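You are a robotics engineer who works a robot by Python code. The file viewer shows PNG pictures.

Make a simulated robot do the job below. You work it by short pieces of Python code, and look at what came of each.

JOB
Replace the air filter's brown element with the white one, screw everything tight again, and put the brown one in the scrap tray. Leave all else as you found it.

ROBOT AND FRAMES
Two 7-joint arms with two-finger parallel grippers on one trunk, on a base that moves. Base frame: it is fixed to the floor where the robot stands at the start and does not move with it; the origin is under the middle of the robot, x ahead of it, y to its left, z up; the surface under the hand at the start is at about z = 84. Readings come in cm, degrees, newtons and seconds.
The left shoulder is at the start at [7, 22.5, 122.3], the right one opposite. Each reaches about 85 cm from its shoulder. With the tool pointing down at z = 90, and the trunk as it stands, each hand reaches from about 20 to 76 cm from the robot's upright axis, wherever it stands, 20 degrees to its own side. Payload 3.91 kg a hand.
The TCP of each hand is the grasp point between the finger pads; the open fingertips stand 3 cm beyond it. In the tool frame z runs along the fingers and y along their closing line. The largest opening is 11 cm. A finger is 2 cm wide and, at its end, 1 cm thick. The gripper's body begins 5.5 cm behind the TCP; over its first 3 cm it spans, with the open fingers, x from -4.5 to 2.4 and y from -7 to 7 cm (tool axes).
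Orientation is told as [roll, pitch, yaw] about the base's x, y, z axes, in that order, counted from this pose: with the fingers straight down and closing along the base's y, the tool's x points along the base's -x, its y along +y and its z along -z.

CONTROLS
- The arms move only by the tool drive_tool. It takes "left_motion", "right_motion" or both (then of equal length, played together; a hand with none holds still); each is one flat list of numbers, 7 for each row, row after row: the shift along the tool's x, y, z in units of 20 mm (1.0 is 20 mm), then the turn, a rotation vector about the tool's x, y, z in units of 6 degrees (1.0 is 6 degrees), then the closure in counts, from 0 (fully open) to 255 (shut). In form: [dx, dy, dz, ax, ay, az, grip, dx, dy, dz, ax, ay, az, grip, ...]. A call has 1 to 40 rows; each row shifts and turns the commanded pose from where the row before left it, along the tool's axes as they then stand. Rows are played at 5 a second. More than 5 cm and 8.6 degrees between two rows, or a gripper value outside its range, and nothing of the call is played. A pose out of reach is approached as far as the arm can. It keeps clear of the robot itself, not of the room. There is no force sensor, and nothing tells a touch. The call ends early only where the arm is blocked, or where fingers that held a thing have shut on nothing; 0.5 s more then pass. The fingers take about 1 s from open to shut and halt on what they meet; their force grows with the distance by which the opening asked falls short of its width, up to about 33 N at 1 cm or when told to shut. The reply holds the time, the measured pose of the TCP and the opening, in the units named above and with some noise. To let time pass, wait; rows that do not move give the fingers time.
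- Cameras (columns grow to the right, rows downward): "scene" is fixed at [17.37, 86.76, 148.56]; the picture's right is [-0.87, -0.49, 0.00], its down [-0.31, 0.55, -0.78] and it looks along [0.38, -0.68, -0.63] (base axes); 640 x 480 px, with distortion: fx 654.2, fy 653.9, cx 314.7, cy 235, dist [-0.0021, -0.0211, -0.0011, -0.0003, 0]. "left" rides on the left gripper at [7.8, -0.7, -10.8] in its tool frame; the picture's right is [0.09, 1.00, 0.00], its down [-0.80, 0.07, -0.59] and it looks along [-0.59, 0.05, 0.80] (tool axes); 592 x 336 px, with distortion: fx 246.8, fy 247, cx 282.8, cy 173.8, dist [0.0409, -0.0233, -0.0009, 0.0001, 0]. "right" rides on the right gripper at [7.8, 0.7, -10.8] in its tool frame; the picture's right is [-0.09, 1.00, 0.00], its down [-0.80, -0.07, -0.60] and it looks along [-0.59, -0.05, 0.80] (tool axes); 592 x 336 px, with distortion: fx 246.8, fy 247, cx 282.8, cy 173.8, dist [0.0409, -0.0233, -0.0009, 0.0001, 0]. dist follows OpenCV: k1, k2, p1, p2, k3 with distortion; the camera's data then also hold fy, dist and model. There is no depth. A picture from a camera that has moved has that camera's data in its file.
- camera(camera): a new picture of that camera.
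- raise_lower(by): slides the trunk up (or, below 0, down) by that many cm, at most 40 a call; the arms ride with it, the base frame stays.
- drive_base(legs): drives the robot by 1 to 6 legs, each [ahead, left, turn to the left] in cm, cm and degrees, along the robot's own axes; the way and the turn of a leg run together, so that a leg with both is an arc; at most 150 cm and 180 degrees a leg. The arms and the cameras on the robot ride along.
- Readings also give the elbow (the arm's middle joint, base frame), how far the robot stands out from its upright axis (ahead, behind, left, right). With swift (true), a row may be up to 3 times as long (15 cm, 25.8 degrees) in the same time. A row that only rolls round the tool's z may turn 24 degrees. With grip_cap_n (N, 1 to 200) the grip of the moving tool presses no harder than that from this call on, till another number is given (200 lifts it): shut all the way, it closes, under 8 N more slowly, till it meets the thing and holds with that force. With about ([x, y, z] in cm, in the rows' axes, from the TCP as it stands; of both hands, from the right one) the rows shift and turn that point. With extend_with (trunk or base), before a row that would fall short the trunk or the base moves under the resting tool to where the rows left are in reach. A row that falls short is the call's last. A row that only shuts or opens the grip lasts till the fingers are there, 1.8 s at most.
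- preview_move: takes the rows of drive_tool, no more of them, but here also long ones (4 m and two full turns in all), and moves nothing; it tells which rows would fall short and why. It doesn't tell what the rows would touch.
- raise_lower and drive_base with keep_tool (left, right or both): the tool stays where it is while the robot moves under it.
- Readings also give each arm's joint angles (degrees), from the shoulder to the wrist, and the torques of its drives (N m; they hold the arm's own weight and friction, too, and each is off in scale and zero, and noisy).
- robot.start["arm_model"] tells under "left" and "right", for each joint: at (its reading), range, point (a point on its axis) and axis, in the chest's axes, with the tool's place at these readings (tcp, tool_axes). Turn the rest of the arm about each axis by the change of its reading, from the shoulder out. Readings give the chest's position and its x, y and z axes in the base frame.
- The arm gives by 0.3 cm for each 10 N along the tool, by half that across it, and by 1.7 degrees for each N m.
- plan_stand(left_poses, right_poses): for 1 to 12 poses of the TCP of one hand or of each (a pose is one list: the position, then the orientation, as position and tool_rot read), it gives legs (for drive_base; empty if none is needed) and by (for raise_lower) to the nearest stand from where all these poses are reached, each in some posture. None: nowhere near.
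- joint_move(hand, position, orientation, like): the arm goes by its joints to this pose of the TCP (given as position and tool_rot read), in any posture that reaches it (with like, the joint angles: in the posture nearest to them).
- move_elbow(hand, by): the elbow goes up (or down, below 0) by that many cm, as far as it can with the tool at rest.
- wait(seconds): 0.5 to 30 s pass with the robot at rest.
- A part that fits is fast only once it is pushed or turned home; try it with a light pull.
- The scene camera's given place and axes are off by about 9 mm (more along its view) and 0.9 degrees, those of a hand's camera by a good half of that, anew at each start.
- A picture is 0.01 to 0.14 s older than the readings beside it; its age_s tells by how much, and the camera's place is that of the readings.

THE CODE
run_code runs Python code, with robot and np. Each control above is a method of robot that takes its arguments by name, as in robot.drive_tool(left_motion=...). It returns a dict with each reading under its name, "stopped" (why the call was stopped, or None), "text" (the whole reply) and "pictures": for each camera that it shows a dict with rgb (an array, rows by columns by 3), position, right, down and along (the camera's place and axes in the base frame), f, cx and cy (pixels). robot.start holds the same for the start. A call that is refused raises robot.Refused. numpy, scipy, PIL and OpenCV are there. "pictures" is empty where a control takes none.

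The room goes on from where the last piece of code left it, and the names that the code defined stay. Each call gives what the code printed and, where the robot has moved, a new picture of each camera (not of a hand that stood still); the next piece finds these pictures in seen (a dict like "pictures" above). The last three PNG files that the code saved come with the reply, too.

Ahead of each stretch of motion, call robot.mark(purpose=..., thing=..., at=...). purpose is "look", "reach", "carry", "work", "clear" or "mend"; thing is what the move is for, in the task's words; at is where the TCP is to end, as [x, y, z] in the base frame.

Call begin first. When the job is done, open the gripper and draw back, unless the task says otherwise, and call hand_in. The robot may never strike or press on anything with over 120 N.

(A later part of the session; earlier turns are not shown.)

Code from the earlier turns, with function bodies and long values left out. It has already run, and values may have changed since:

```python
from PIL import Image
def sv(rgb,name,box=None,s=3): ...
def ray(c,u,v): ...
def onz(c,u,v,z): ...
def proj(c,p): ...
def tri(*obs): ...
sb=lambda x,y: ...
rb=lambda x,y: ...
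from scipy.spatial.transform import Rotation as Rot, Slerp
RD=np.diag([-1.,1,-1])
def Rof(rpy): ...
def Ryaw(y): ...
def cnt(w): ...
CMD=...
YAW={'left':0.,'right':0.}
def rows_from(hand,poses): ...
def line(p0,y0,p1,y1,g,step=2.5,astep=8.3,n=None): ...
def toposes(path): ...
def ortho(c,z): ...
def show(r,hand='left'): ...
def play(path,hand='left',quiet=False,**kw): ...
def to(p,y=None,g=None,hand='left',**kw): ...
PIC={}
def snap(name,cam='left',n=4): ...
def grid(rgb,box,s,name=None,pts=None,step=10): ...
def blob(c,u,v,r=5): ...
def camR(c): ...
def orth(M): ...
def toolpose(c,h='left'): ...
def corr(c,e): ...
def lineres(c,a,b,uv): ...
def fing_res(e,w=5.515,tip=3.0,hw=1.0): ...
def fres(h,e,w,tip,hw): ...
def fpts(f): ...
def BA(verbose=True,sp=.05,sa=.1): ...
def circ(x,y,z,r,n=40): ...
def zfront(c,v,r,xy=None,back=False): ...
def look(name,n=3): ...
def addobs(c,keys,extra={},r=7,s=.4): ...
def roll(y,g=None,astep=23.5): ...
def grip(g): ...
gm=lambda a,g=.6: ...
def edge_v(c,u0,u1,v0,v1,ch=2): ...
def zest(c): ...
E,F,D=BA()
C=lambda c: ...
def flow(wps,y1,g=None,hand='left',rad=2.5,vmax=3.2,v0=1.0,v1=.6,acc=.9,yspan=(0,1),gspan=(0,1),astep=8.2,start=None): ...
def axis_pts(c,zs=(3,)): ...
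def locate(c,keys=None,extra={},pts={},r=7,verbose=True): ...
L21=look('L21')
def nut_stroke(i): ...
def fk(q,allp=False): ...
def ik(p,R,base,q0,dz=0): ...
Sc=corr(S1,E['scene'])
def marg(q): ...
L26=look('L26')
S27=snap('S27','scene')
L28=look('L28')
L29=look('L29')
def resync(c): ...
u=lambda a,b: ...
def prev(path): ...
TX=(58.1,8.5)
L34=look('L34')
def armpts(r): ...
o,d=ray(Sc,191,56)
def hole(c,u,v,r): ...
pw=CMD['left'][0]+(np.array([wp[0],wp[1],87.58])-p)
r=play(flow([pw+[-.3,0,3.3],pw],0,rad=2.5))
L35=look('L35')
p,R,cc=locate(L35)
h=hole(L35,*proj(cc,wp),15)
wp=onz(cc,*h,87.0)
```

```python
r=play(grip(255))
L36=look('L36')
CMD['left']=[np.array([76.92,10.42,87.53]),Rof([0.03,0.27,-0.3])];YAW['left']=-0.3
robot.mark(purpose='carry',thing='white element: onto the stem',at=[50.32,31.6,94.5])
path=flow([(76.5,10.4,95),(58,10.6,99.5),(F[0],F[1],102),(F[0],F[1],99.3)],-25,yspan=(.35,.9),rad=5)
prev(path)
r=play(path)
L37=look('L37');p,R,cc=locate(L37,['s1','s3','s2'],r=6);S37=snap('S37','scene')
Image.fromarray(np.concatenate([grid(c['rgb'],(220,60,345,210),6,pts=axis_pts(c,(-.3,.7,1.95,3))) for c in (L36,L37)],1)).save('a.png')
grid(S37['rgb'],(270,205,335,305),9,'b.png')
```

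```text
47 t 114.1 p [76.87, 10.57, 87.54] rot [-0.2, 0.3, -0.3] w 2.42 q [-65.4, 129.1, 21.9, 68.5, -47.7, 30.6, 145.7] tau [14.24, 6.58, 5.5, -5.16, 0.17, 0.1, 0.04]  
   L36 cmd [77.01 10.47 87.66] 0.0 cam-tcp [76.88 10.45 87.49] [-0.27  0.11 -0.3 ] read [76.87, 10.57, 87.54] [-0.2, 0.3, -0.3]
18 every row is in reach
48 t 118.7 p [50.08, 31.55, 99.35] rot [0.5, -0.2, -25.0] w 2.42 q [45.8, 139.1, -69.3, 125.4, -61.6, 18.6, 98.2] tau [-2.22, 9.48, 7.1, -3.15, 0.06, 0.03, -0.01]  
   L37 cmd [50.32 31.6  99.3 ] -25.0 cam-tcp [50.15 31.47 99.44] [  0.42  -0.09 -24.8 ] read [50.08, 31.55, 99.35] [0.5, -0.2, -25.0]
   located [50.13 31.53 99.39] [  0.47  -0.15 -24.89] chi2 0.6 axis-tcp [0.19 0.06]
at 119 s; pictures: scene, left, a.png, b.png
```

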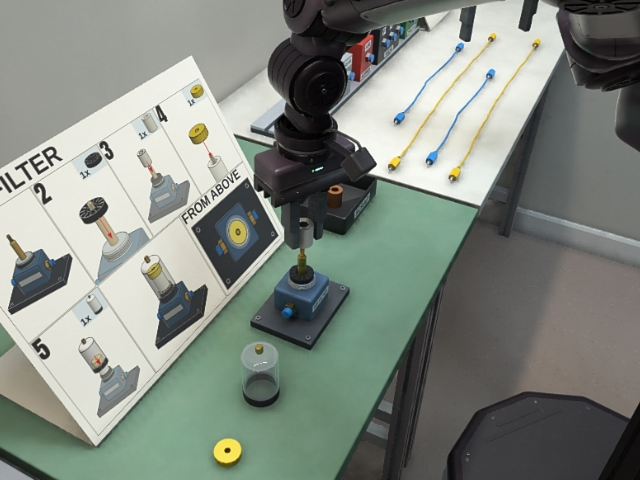

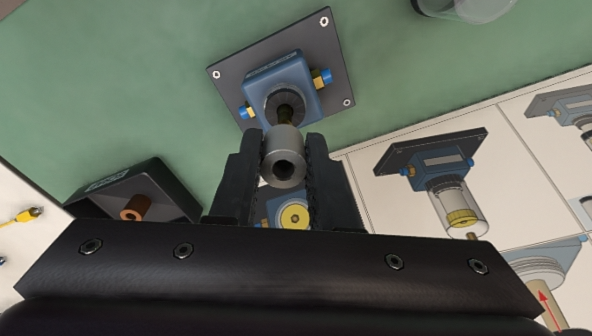

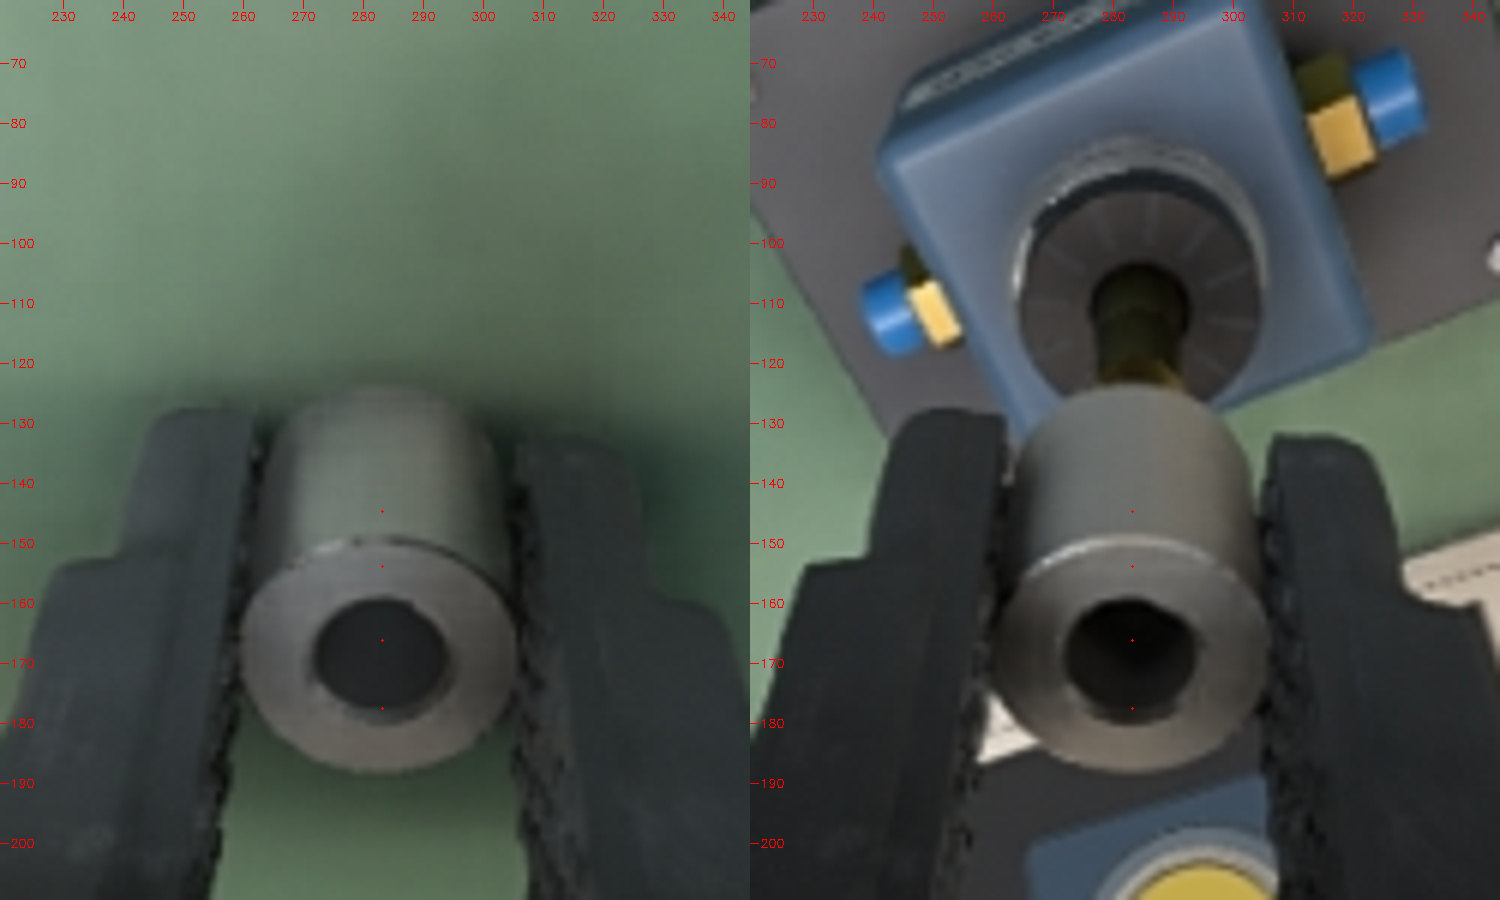

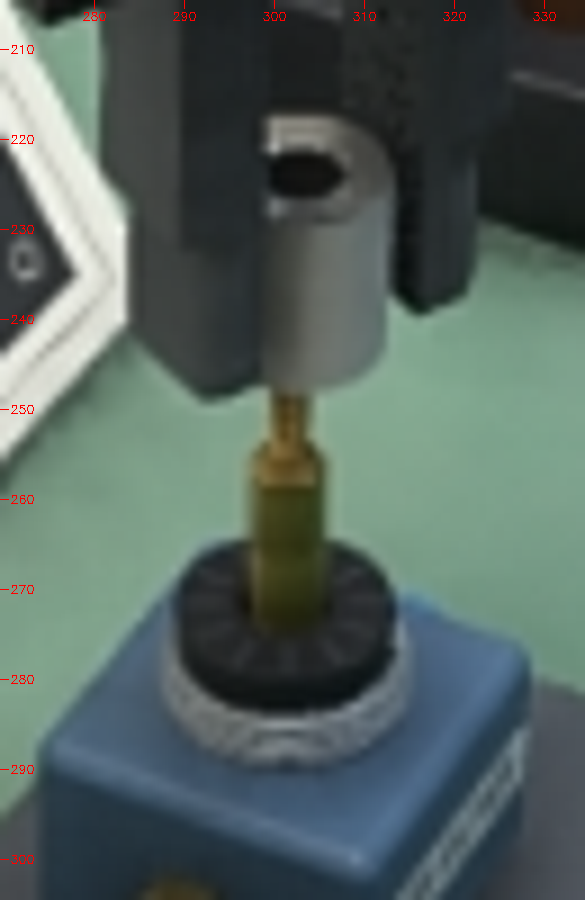

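```python
def sync(c):
    p,R,_=c['fit'];y=Rot.from_matrix(R@RD).as_euler('xyz',degrees=True)[2];y+=360*round((YAW['left']-y)/360)
    CMD['left']=[p.copy(),R.copy()];YAW['left']=y
AX=np.array([50.32,31.6])
sync(L37)
r=play(to((*AX,98.7),-25,n=1)+line((*AX,98.7),-25,(*AX,97.65),-25,255,n=2))
L38=look('L38');p,R,cc=locate(L38,['s1','s3','s2'],r=6)
if np.linalg.norm(p[:2]-AX)<.16:
    CMD['left'][0][:2]+=.7*(p[:2]-AX);CMD['left'][0][2]=p[2]
    r=play(to((*AX,97.3),n=1)+line((*AX,97.3),-25,(*AX,94.35),-25,255,n=5))
    L39=look('L39');p,R,cc=locate(L39,['s1','s3','s2']);S39=snap('S39','scene')
    Image.fromarray(np.concatenate([grid(c['rgb'],(220,60,345,210),6) for c in (L28,L39)],1)).save('a.png')
    Image.fromarray(np.concatenate([grid(c['rgb'],(270,215,335,305),8) for c in (S27,S39)],1)).save('b.png')
```

```text
49 t 119.8 p [50.26, 31.65, 97.34] rot [-0.3, -0.1, -24.9] w 2.42 q [45.7, 136.9, -72.3, 124.3, -59.4, 16.9, 97.9] tau [-1.35, 10.72, 7.2, -2.74, 0.1, 0.05, -0.03]  
   L38 cmd [50.32 31.6  97.65] -25.0 cam-tcp [50.37 31.63 97.52] [ -0.41  -0.15 -24.94] read [50.26, 31.65, 97.34] [-0.3, -0.1, -24.9]
   located [50.34 31.6  97.48] [ -0.37  -0.14 -24.89] chi2 4.5 axis-tcp [-0.02 -0.01]
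50 t 121.3 p [50.24, 31.7, 94.47] rot [-0.4, 0.0, -24.9] w 2.42 q [45.4, 133.3, -77.0, 122.9, -55.9, 13.1, 98.0] tau [-1.1, 10.48, 8.07, -2.98, 1.12, -0.55, -0.05]  
   L39 cmd [50.32 31.6  94.35] -25.0 cam-tcp [50.29 31.47 94.46] [ -0.44   0.03 -24.85] read [50.24, 31.7, 94.47] [-0.4, 0.0, -24.9]
   located [50.32 31.64 94.46] [ -0.4    0.   -24.85] chi2 3.4 axis-tcp [-0.01 -0.04]
at 121 s; pictures: scene, left, a.png, b.png
```

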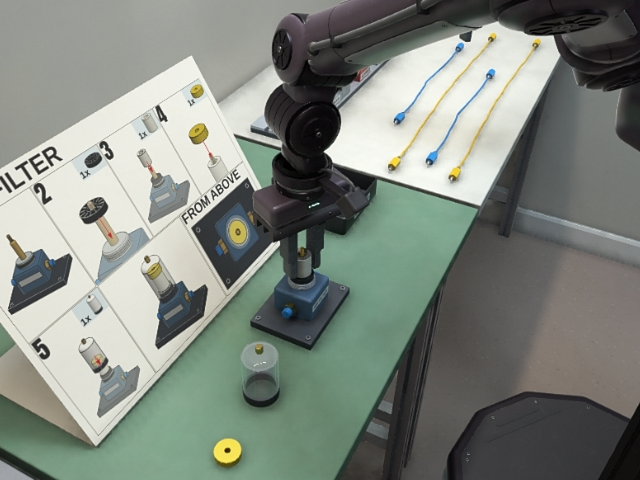

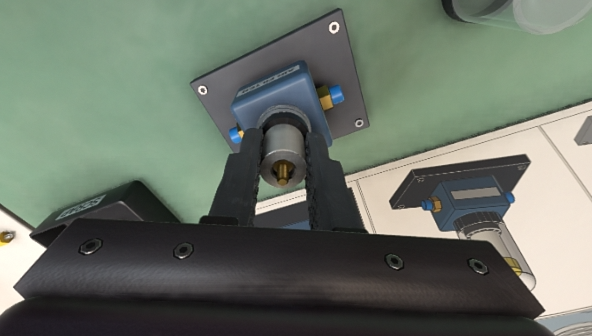

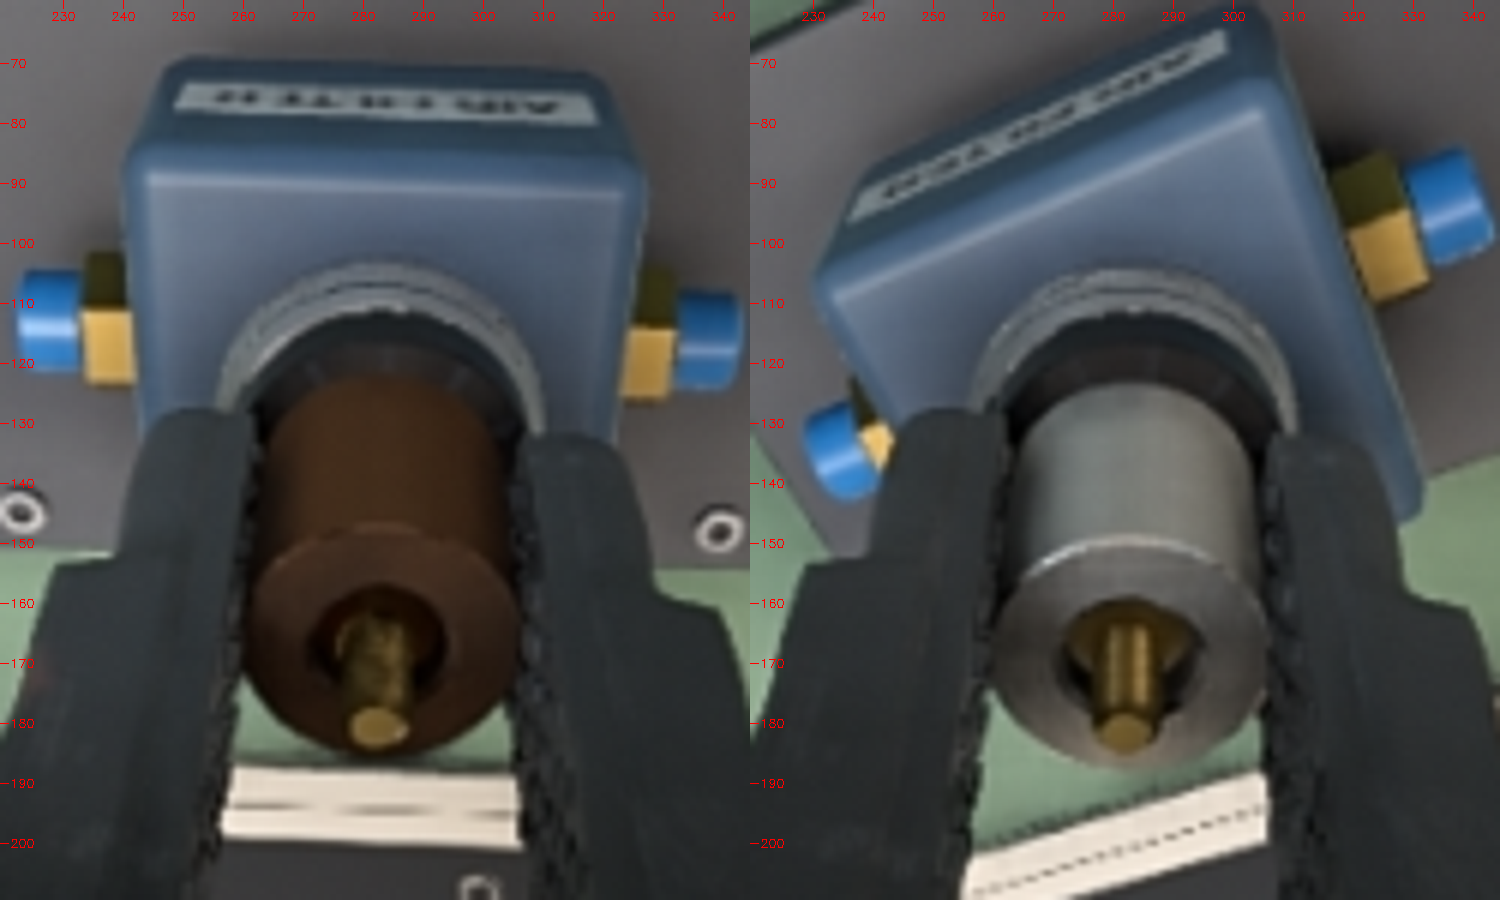

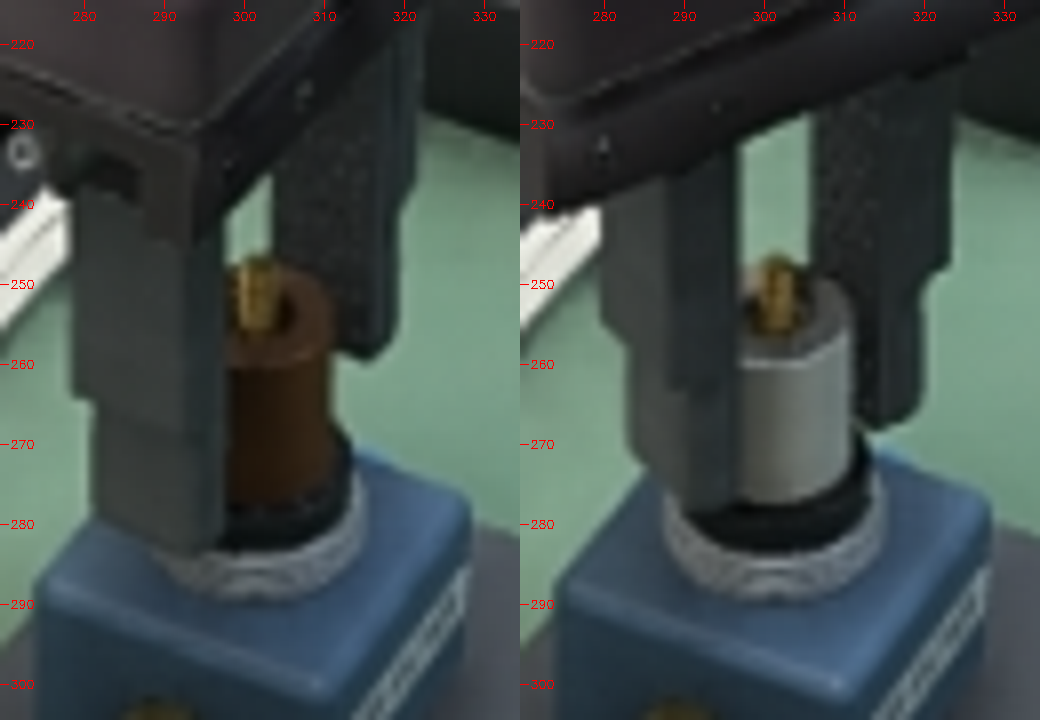

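```python
p26,R26,c26=locate(L26,verbose=False);h=hole(L26,282.8,152.8,9);NUTP=onz(c26,*h,85.0);print(h,NUTP,onz(L29['fit'][2],*hole(L29,534,53,7),85))
prev([(np.array([*AX,97.3]),y,0) for y in (40,-40,-120,-200,-285)])
CMD['left'][1]=Rof([-.25,-.05,-24.9])
robot.mark(purpose='clear',thing='white element',at=[50.32,31.6,94.5])
r=play([(np.array([*AX,94.45]),-25,cnt(4.6))]*3)
L40=look('L40');locate(L40,['s1','s3'])
robot.mark(purpose='reach',thing='yellow nut',at=[*NUTP[:2],87.1])
path=flow([(*AX,101),(*NUTP[:2],99),(*NUTP[:2],89.3)],45,yspan=(.12,.85),rad=2.5);prev(path)
r=play(path)
L41=look('L41');p,R,cc=locate(L41);h=hole(L41,*proj(cc,NUTP),8);q=onz(cc,*h,85.0);print(h,q,q-p)
S41=snap('S41','scene')
grid(L41['rgb'],(220,60,345,210),6,'a.png',pts=[h])
```

```text
(np.float64(282.78), np.float64(152.98)) [45.61795108 54.88243285 85.        ] [45.60187106 54.97198921 85.        ]
5 every row is in reach
51 t 122.4 p [50.32, 31.53, 94.41] rot [-0.4, 0.0, -24.9] w 4.61 q [45.3, 133.3, -76.8, 122.9, -56.0, 13.1, 98.1] tau [-1.2, 10.36, 6.98, -2.49, 0.04, 0.06, -0.03]  
   L40 cmd [50.32 31.6  94.45] -25 cam-tcp [50.42 31.45 94.48] [ -0.49   0.02 -24.81] read [50.32, 31.53, 94.41] [-0.4, 0.0, -24.9]
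   located [50.45 31.59 94.46] [ -0.41   0.   -24.86] chi2 7.4 axis-tcp [-0.14  0.01]
14 every row is in reach
52 t 125.6 p [45.6, 54.93, 89.16] rot [0.1, 0.0, 44.8] w 4.61 q [62.5, 131.5, -106.5, 83.8, -54.0, 21.4, 127.0] tau [-6.18, 9.7, 7.0, -3.39, 0.11, -0.03, -0.03]  
   L41 cmd [45.62 54.88 89.3 ] 45.0 cam-tcp [45.8  54.79 89.15] [ 0.15  0.07 44.77] read [45.6, 54.93, 89.16] [0.1, 0.0, 44.8]
   located [45.7  54.86 89.16] [ 0.13  0.04 44.79] chi2 0.0 axis-tcp [  4.61 -23.27]
(np.float64(284.0), np.float64(136.0)) [45.66673665 54.90371128 85.        ] [-0.03544398  0.04334599 -4.15589476]
at 126 s; pictures: scene, left, a.png
```

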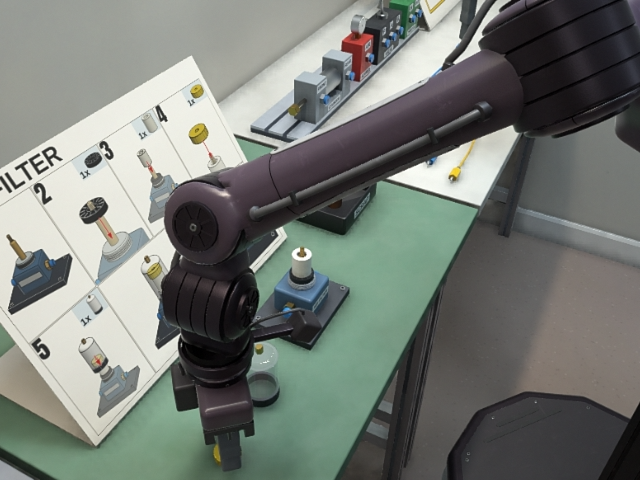

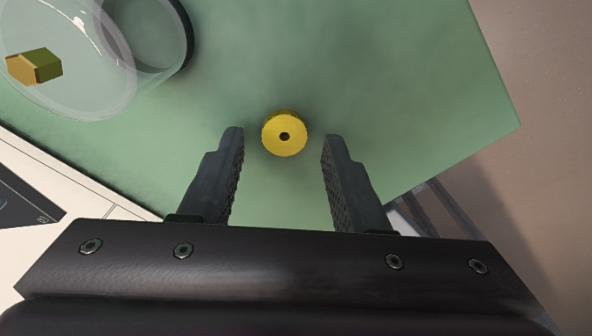

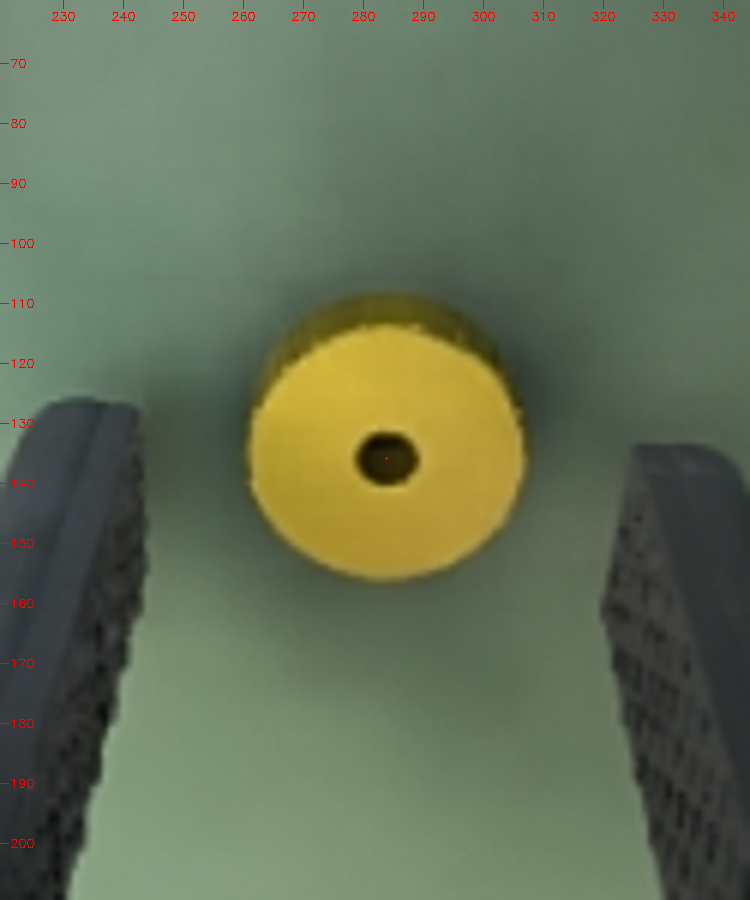

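```python
pg=CMD['left'][0]+[-.03,.04,87.1-p[2]]
r=play(to(pg,n=3))
r=play(grip(255),grip_cap_n=200)
L42=look('L42');p42=locate(L42)[0]
robot.mark(purpose='carry',thing='yellow nut: onto the stud',at=[50.32,31.6,97.5])
path=flow([(pg[0],pg[1],99),(*AX,102),(*AX,98.9)],40,rad=2.5)
r=play(path)
print([l for l in r['text'].split('\n') if 'allow' in l])
L43=look('L43');p,R,cc=locate(L43,['s0','s1','s3'],r=6)
h=hole(L43,283,153,9);q=onz(cc,*h,p[2]-(p42[2]-85));print(h,'nut centre',q,'axis-nut',AX-q[:2])
S43=snap('S43','scene')
Image.fromarray(np.concatenate([grid(c['rgb'],(220,60,345,210),6,pts=axis_pts(c,(2.1,3))) for c in (L42,L43)],1)).save('a.png')
```

```text
53 t 126.4 p [45.67, 54.89, 87.31] rot [0.1, 0.1, 44.8] w 4.61 q [64.5, 129.6, -110.0, 82.2, -51.8, 20.7, 127.3] tau [-5.9, 8.99, 6.76, -3.23, 0.12, -0.04, 0.01]  
54 t 127.4 p [45.62, 54.99, 87.21] rot [0.3, 0.2, 45.1] w 2.81 q [64.6, 129.3, -110.1, 81.7, -52.0, 20.8, 127.6] tau [-6.02, 8.51, 6.55, -3.57, 0.09, 0.03, -0.03]  
   L42 cmd [45.59 54.92 87.24] 45.0 cam-tcp [45.81 54.87 87.13] [ 0.24  0.23 45.11] read [45.62, 54.99, 87.21] [0.3, 0.2, 45.1]
   located [45.71 54.93 87.17] [ 0.27  0.22 45.11] chi2 0.0 axis-tcp [  4.6  -23.33]
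55 t 130.7 p [50.2, 31.73, 98.82] rot [-0.2, 0.2, 39.8] w 2.81 q [55.8, 135.7, -72.3, 123.6, -70.1, 15.7, 160.0] tau [-1.51, 8.72, 7.87, -2.47, 0.07, 0.07, 0.02]  
["left joints allow a turn about the tool's z of: [340.0, -10.0]"]
   L43 cmd [50.32 31.6  98.9 ] 40.0 cam-tcp [50.23 31.69 98.89] [-0.25  0.28 39.77] read [50.2, 31.73, 98.82] [-0.2, 0.2, 39.8]
   located [50.27 31.69 98.88] [-0.25  0.22 39.79] chi2 2.7 axis-tcp [ 0.04 -0.09]
(np.float64(283.35), np.float64(150.67)) nut centre [50.20956347 31.62023319 96.7129248 ] axis-nut [ 0.11043653 -0.02023319]
at 131 s; pictures: scene, left, a.png
```

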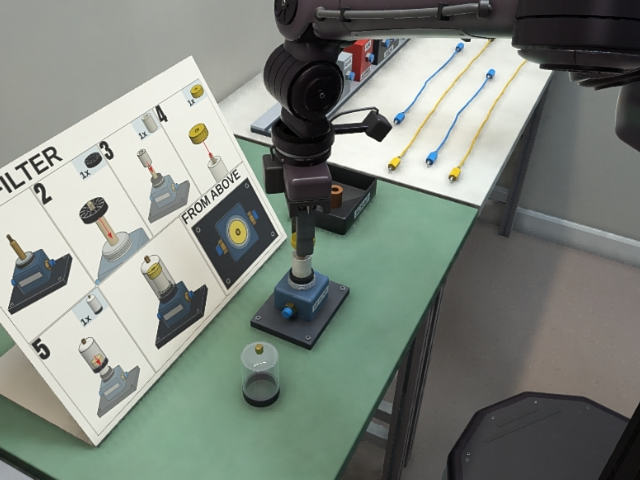

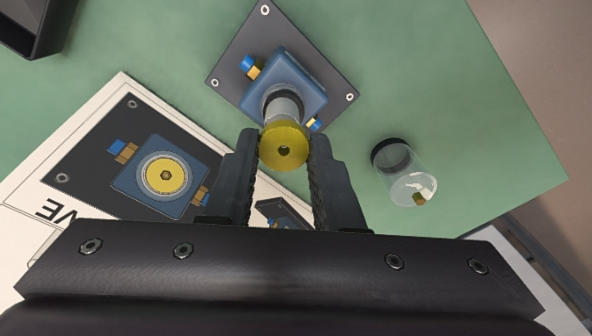

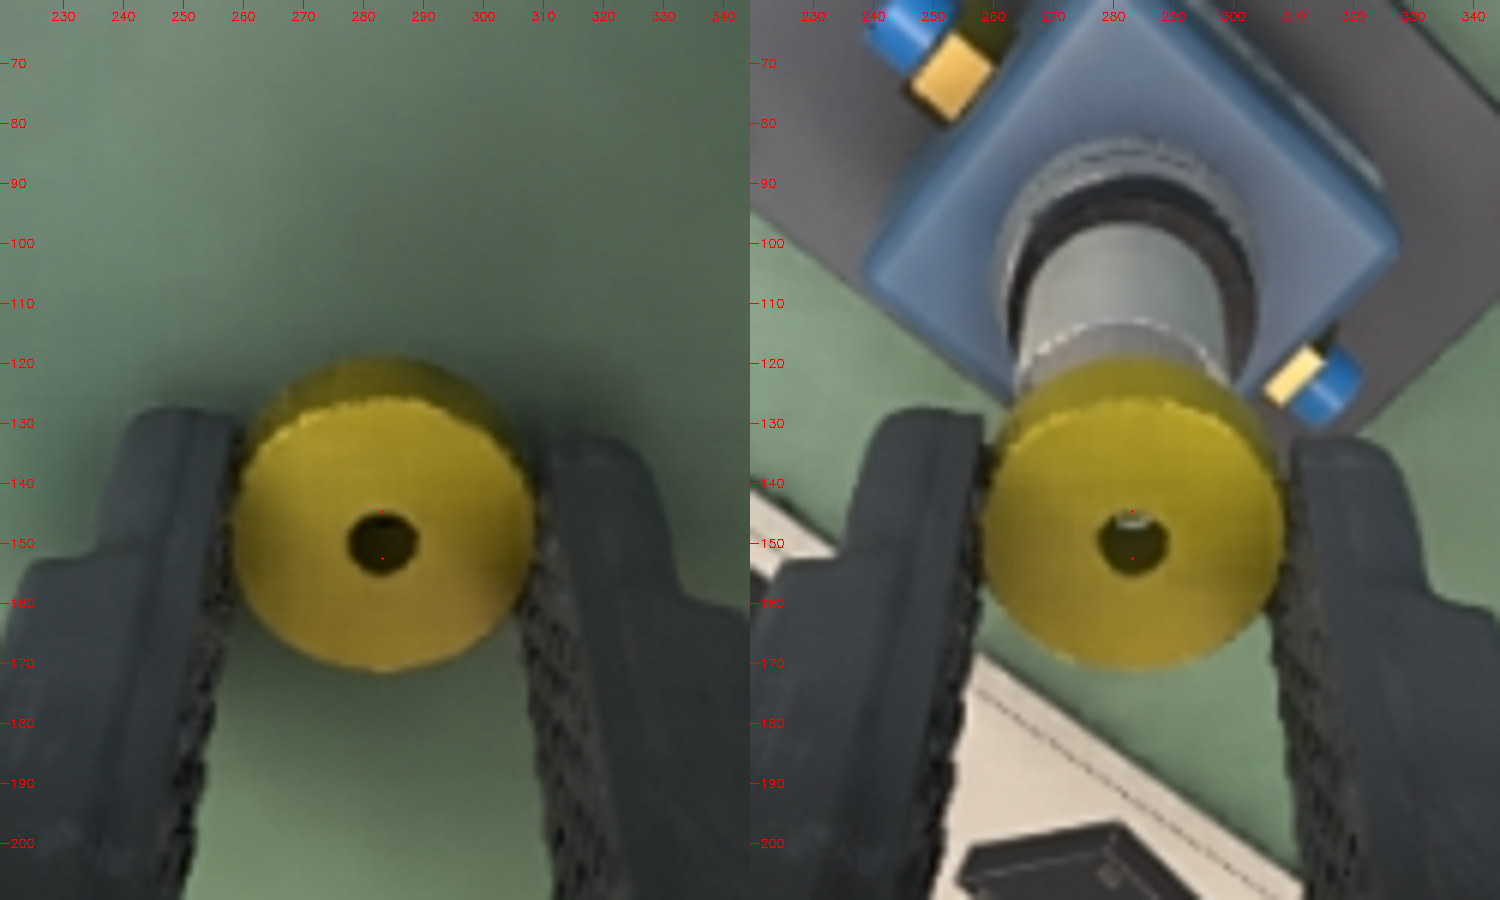

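```python
sync(L43);CMD['left'][1]=Rof([-.12,.1,39.8])
pt_=np.array([p[0]+.11,p[1]-.02])
r=play(to((*pt_,98.55),40,n=1)+line((*pt_,98.55),40,(*pt_,97.8),40,255,n=3))
L44=look('L44');p,R,cc=locate(L44,['s0','s1','s3'],r=6)
if p[2]<97.95:
    r=play(to((*pt_,97.35),n=2))
    L45=look('L45');p,R,cc=locate(L45,['s0','s1','s3'],r=6)
else: L45=L44
Image.fromarray(np.concatenate([grid(gm(c['rgb'],.75),(240,75,325,190),8) for c in (L44,L45)],1)).save('a.png')
```

```text
56 t 131.6 p [50.43, 31.6, 98.01] rot [0.0, -0.3, 40.3] w 2.81 q [55.6, 134.5, -73.4, 123.4, -69.2, 14.0, 161.1] tau [-2.43, 6.02, 6.18, -1.49, 0.71, 0.11, 0.01]  
   L44 cmd [50.38 31.67 97.8 ] 40.0 cam-tcp [50.4  31.54 98.15] [ 0.04 -0.28 40.37] read [50.43, 31.6, 98.01] [0.0, -0.3, 40.3]
   located [50.42 31.58 98.11] [ 0.02 -0.29 40.32] chi2 1.6 axis-tcp [-0.1   0.02]
at 132 s; pictures: scene, left, a.png
```

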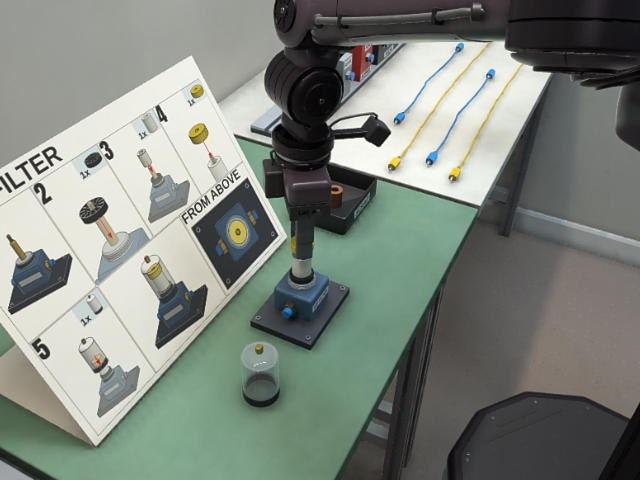

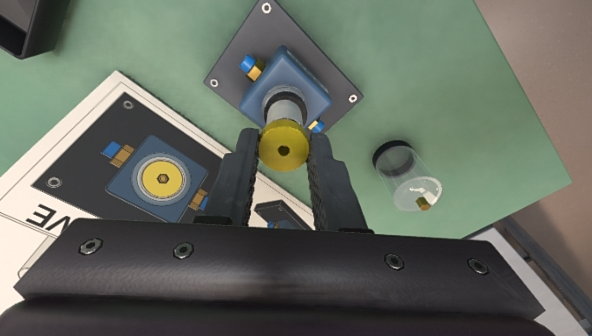

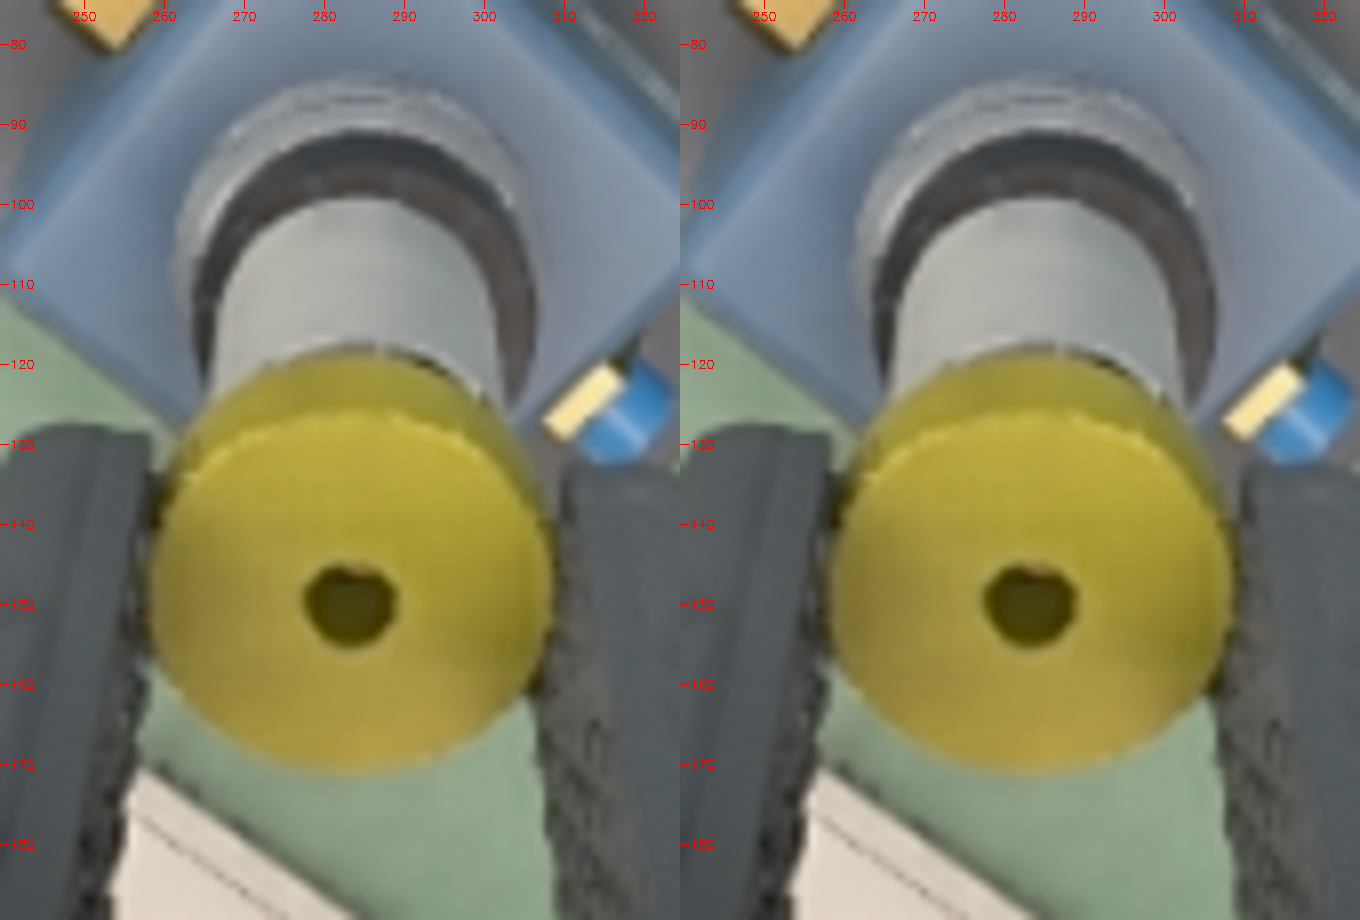

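```python
def nutc(c,uv=(283.2,150.1)):
    p,R,cc=c['fit'];q=onz(cc,*uv,p[2]-2.17);print('   nut',q.round(2),'axis-nut',(AX-q[:2]).round(2));return q
nutc(L44)
pt_=pt_+[-.05,.05]
r=play([(np.array([*pt_,98.05]),43,255),(np.array([*pt_,98.0]),46,255),(np.array([*pt_,97.8]),46,255)])
L45=look('L45');p,R,cc=locate(L45,['s0','s1','s3'],r=6);nutc(L45)
Image.fromarray(np.concatenate([grid(gm(c['rgb'],.75),(240,75,325,190),8) for c in (L44,L45)],1)).save('a.png')
```

```text
nut [50.34 31.5  95.94] axis-nut [-0.02  0.1 ]
57 t 132.5 p [50.28, 31.6, 97.77] rot [0.2, 0.0, 46.3] w 2.81 q [56.1, 134.2, -74.0, 123.3, -69.3, 13.7, 167.0] tau [-1.97, 7.45, 8.08, -2.06, 0.44, 0.18, -0.03]  
   L45 cmd [50.33 31.72 97.8 ] 46 cam-tcp [50.45 31.56 97.85] [ 0.09 -0.03 46.3 ] read [50.28, 31.6, 97.77] [0.2, 0.0, 46.3]
   located [50.42 31.6  97.84] [ 0.14 -0.04 46.31] chi2 2.0 axis-tcp [-0.1  -0.01]
   nut [50.34 31.51 95.67] axis-nut [-0.02  0.09]
at 133 s; pictures: scene, left, a.png
```

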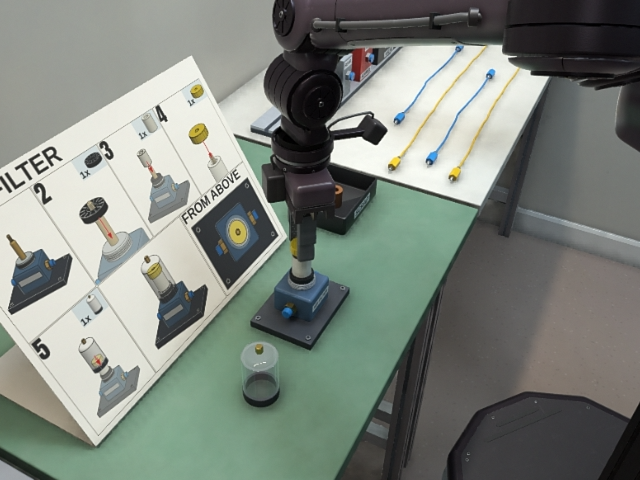

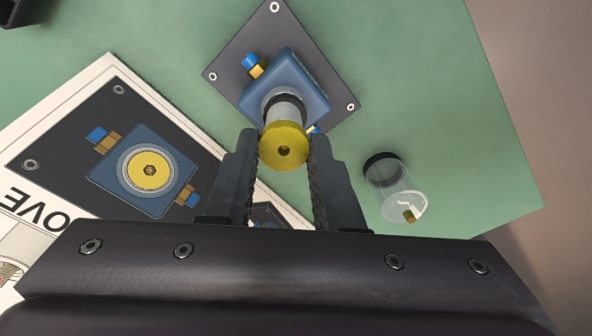

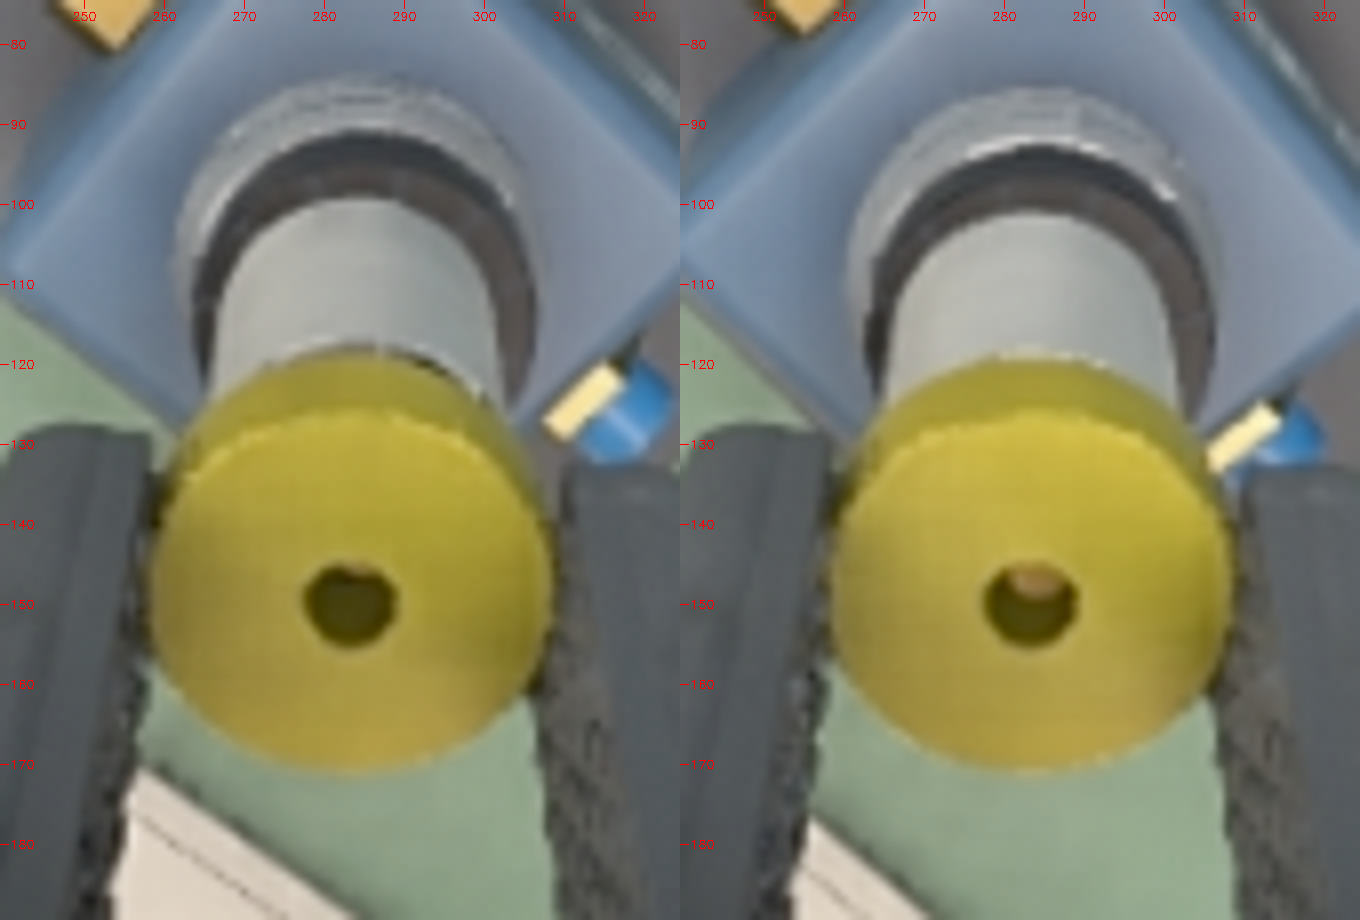

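```python
robot.mark(purpose='work',thing='yellow nut: screw on',at=[50.32,31.6,97.4])
pc=np.array([50.28,31.74,97.35])
r=play([(pc+[0,0,.22],46,255),(pc,46,255)])
L46=look('L46');locate(L46,['s0','s1','s3'],r=6);nutc(L46)
pc=np.array([50.26,31.68,97.3])
r=play([(pc,38,255)]+line(pc,38,pc,-282,255,astep=23.6))
print([l for l in r['text'].split('\n') if 'allow' in l])
L47=look('L47');locate(L47,['s0','s1','s3'],r=6);nutc(L47)
Image.fromarray(np.concatenate([grid(gm(c['rgb'],.75),(240,75,325,190),6) for c in (L46,L47,PIC['N4a'])],1)).save('a.png')
```

```text
58 t 133.2 p [50.29, 31.83, 97.6] rot [0.2, 0.0, 46.3] w 2.81 q [56.0, 133.9, -74.6, 122.9, -68.9, 13.4, 166.8] tau [-1.85, 6.29, 6.62, -1.75, 0.96, 0.27, -0.07]  
   L46 cmd [50.28 31.74 97.35] 46 cam-tcp [50.43 31.62 97.48] [ 0.17 -0.01 46.38] read [50.29, 31.83, 97.6] [0.2, 0.0, 46.3]
   located [50.38 31.68 97.57] [ 0.17  0.   46.35] chi2 2.5 axis-tcp [-0.07 -0.09]
   nut [50.31 31.59 95.4 ] axis-nut [0.01 0.01]
59 t 136.8 p [50.34, 31.77, 97.4] rot [-0.1, -0.3, 78.3] w 2.81 q [24.0, 143.1, -68.8, 126.0, -38.7, 21.7, -151.8] tau [0.14, 9.63, 5.24, -2.26, 0.97, 0.19, -0.05]  
["left joints allow a turn about the tool's z of: [20.0, -330.0]"]
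   L47 cmd [50.26 31.68 97.3 ] -282.0 cam-tcp [50.3  31.77 97.51] [-0.03 -0.31 78.41] read [50.34, 31.77, 97.4] [-0.1, -0.3, 78.3]
   located [50.34 31.72 97.46] [-0.07 -0.29 78.31] chi2 6.0 axis-tcp [-0.03 -0.12]
   nut [50.34 31.61 95.29] axis-nut [-0.02 -0.01]
at 137 s; pictures: scene, left, a.png
```

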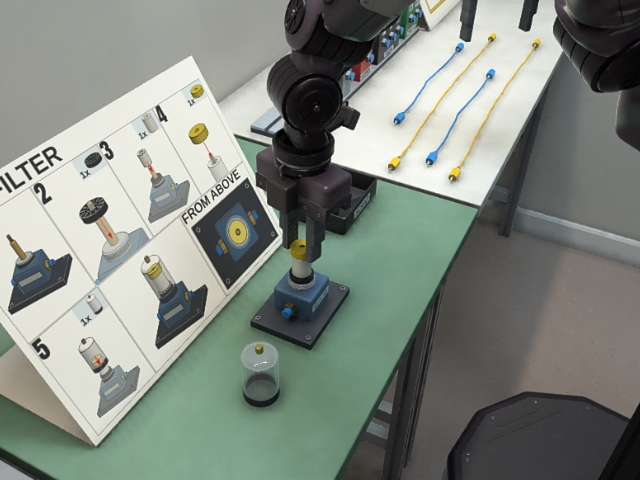

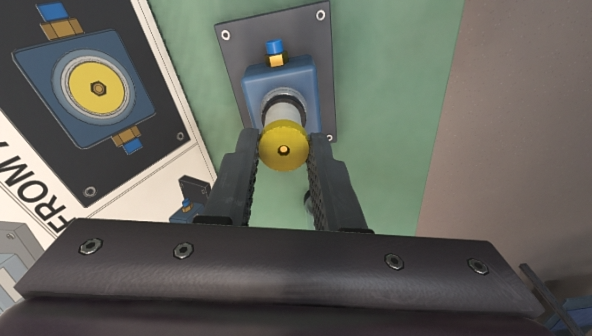

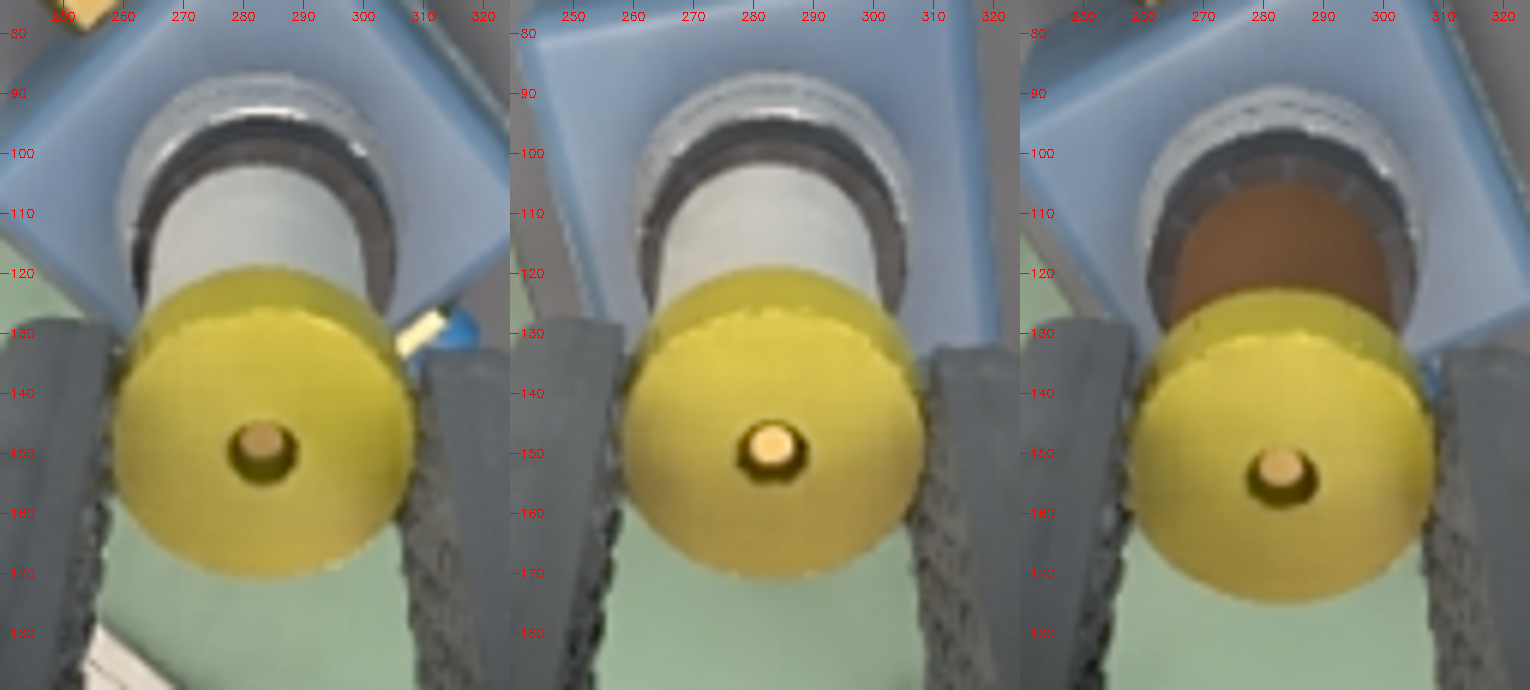

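```python
NT=[328]
def tight_stroke(tag,z,go,y_end=-285,dz=-.12,y0=40,xy=(50.26,31.64)):
    pc=np.array([*xy,z]);y=YAW['left']
    play([(pc,y,go),(pc,y,go)]+line(pc,y,pc,y0,go,astep=23.6)+[(pc,y0,255)])
    a=look(tag+'a');locate(a,['s0','s1','s3'],r=6)
    pu=pc+[0,0,dz]
    r=play([(pu,y0-8,255)]+line(pu,y0-8,pu,y_end,255,astep=23.6))
    b=look(tag+'b');return r,a,b
for i,z in enumerate((97.25,97.2,97.15)):
    r,a,b=tight_stroke(f'T{i}',z,cnt(4.4));locate(b,['s0','s1'],r=6);NT.append(NT[-1]+325);print('total',NT[-1])
    if abs(r['left_joint torques'][6])>.2: break
Image.fromarray(np.concatenate([grid(gm(c['rgb'],.75),(240,75,325,190),6) for c in (PIC['T0b'],b,L21)],1)).save('a.png')
```

```text
60 t 141.9 p [50.22, 31.55, 97.38] rot [0.2, 0.1, 40.1] w 2.81 q [60.7, 133.0, -76.6, 122.9, -72.1, 11.4, 159.9] tau [-1.52, 7.24, 8.48, -2.41, 0.76, 0.09, -0.03]  
   T0a cmd [50.26 31.64 97.25] 40 cam-tcp [50.23 31.58 97.3 ] [ 0.24 -0.   39.99] read [50.22, 31.55, 97.38] [0.2, 0.1, 40.1]
   located [50.26 31.58 97.32] [ 0.2   0.04 40.07] chi2 2.4 axis-tcp [0.05 0.02]
61 t 145.4 p [50.27, 31.7, 97.23] rot [0.1, 0.0, 74.8] w 2.81 q [22.3, 143.2, -68.9, 126.1, -36.6, 21.9, -154.6] tau [0.3, 11.69, 5.66, -4.13, 0.64, 0.12, 0.0]  
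   T0b cmd [50.26 31.64 97.13] -285.0 cam-tcp [50.22 31.53 97.17] [ 0.1  -0.04 74.89] read [50.27, 31.7, 97.23] [0.1, 0.0, 74.8]
   located [50.32 31.56 97.18] [ 0.06 -0.01 74.88] chi2 6.4 axis-tcp [-0.    0.03]
total 653
62 t 150.5 p [50.3, 31.74, 97.27] rot [0.3, -0.2, 40.4] w 2.81 q [59.2, 133.2, -76.1, 123.1, -70.9, 11.6, 160.7] tau [-1.34, 6.34, 8.74, -1.86, 0.95, 0.35, -0.02]  
   T1a cmd [50.26 31.64 97.2 ] 40 cam-tcp [50.29 31.53 97.25] [ 0.31 -0.27 40.42] read [50.3, 31.74, 97.27] [0.3, -0.2, 40.4]
   located [50.33 31.6  97.23] [ 0.28 -0.23 40.41] chi2 2.0 axis-tcp [-0.01 -0.  ]
63 t 154.0 p [50.11, 31.54, 97.15] rot [-0.1, -0.3, 74.9] w 2.81 q [23.6, 142.8, -69.3, 126.3, -37.6, 21.0, -155.0] tau [0.37, 11.82, 6.04, -2.06, 1.02, 0.69, -0.06]  
   T1b cmd [50.26 31.64 97.08] -285.0 cam-tcp [50.35 31.6  97.12] [-0.28 -0.3  74.92] read [50.11, 31.54, 97.15] [-0.1, -0.3, 74.9]
   located [50.31 31.62 97.13] [-0.22 -0.33 74.92] chi2 4.9 axis-tcp [ 0.   -0.03]
total 978
64 t 159.1 p [50.15, 31.53, 97.13] rot [0.5, 0.1, 40.1] w 2.86 q [60.5, 132.6, -76.6, 122.8, -72.2, 11.2, 160.2] tau [-1.29, 6.15, 8.16, -1.34, 0.68, 0.46, 0.01]  
   T2a cmd [50.26 31.64 97.15] 40 cam-tcp [50.36 31.5  97.16] [ 0.47  0.03 40.09] read [50.15, 31.53, 97.13] [0.5, 0.1, 40.1]
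   located [50.33 31.61 97.13] [ 0.49  0.02 40.12] chi2 8.3 axis-tcp [-0.02 -0.02]
65 t 162.5 p [50.2, 31.64, 96.95] rot [0.1, -0.3, 75.0] w 2.86 q [21.7, 143.3, -68.8, 126.3, -36.3, 21.5, -154.1] tau [0.44, 11.67, 6.87, -2.83, 1.24, 0.52, -0.08]  
   T2b cmd [50.26 31.64 97.03] -285.0 cam-tcp [50.35 31.57 96.98] [ 0.11 -0.37 75.18] read [50.2, 31.64, 96.95] [0.1, -0.3, 75.0]
   located [50.36 31.64 96.94] [ 0.08 -0.36 75.11] chi2 6.8 axis-tcp [-0.05 -0.05]
total 1303
at 163 s; pictures: scene, left, a.png
```

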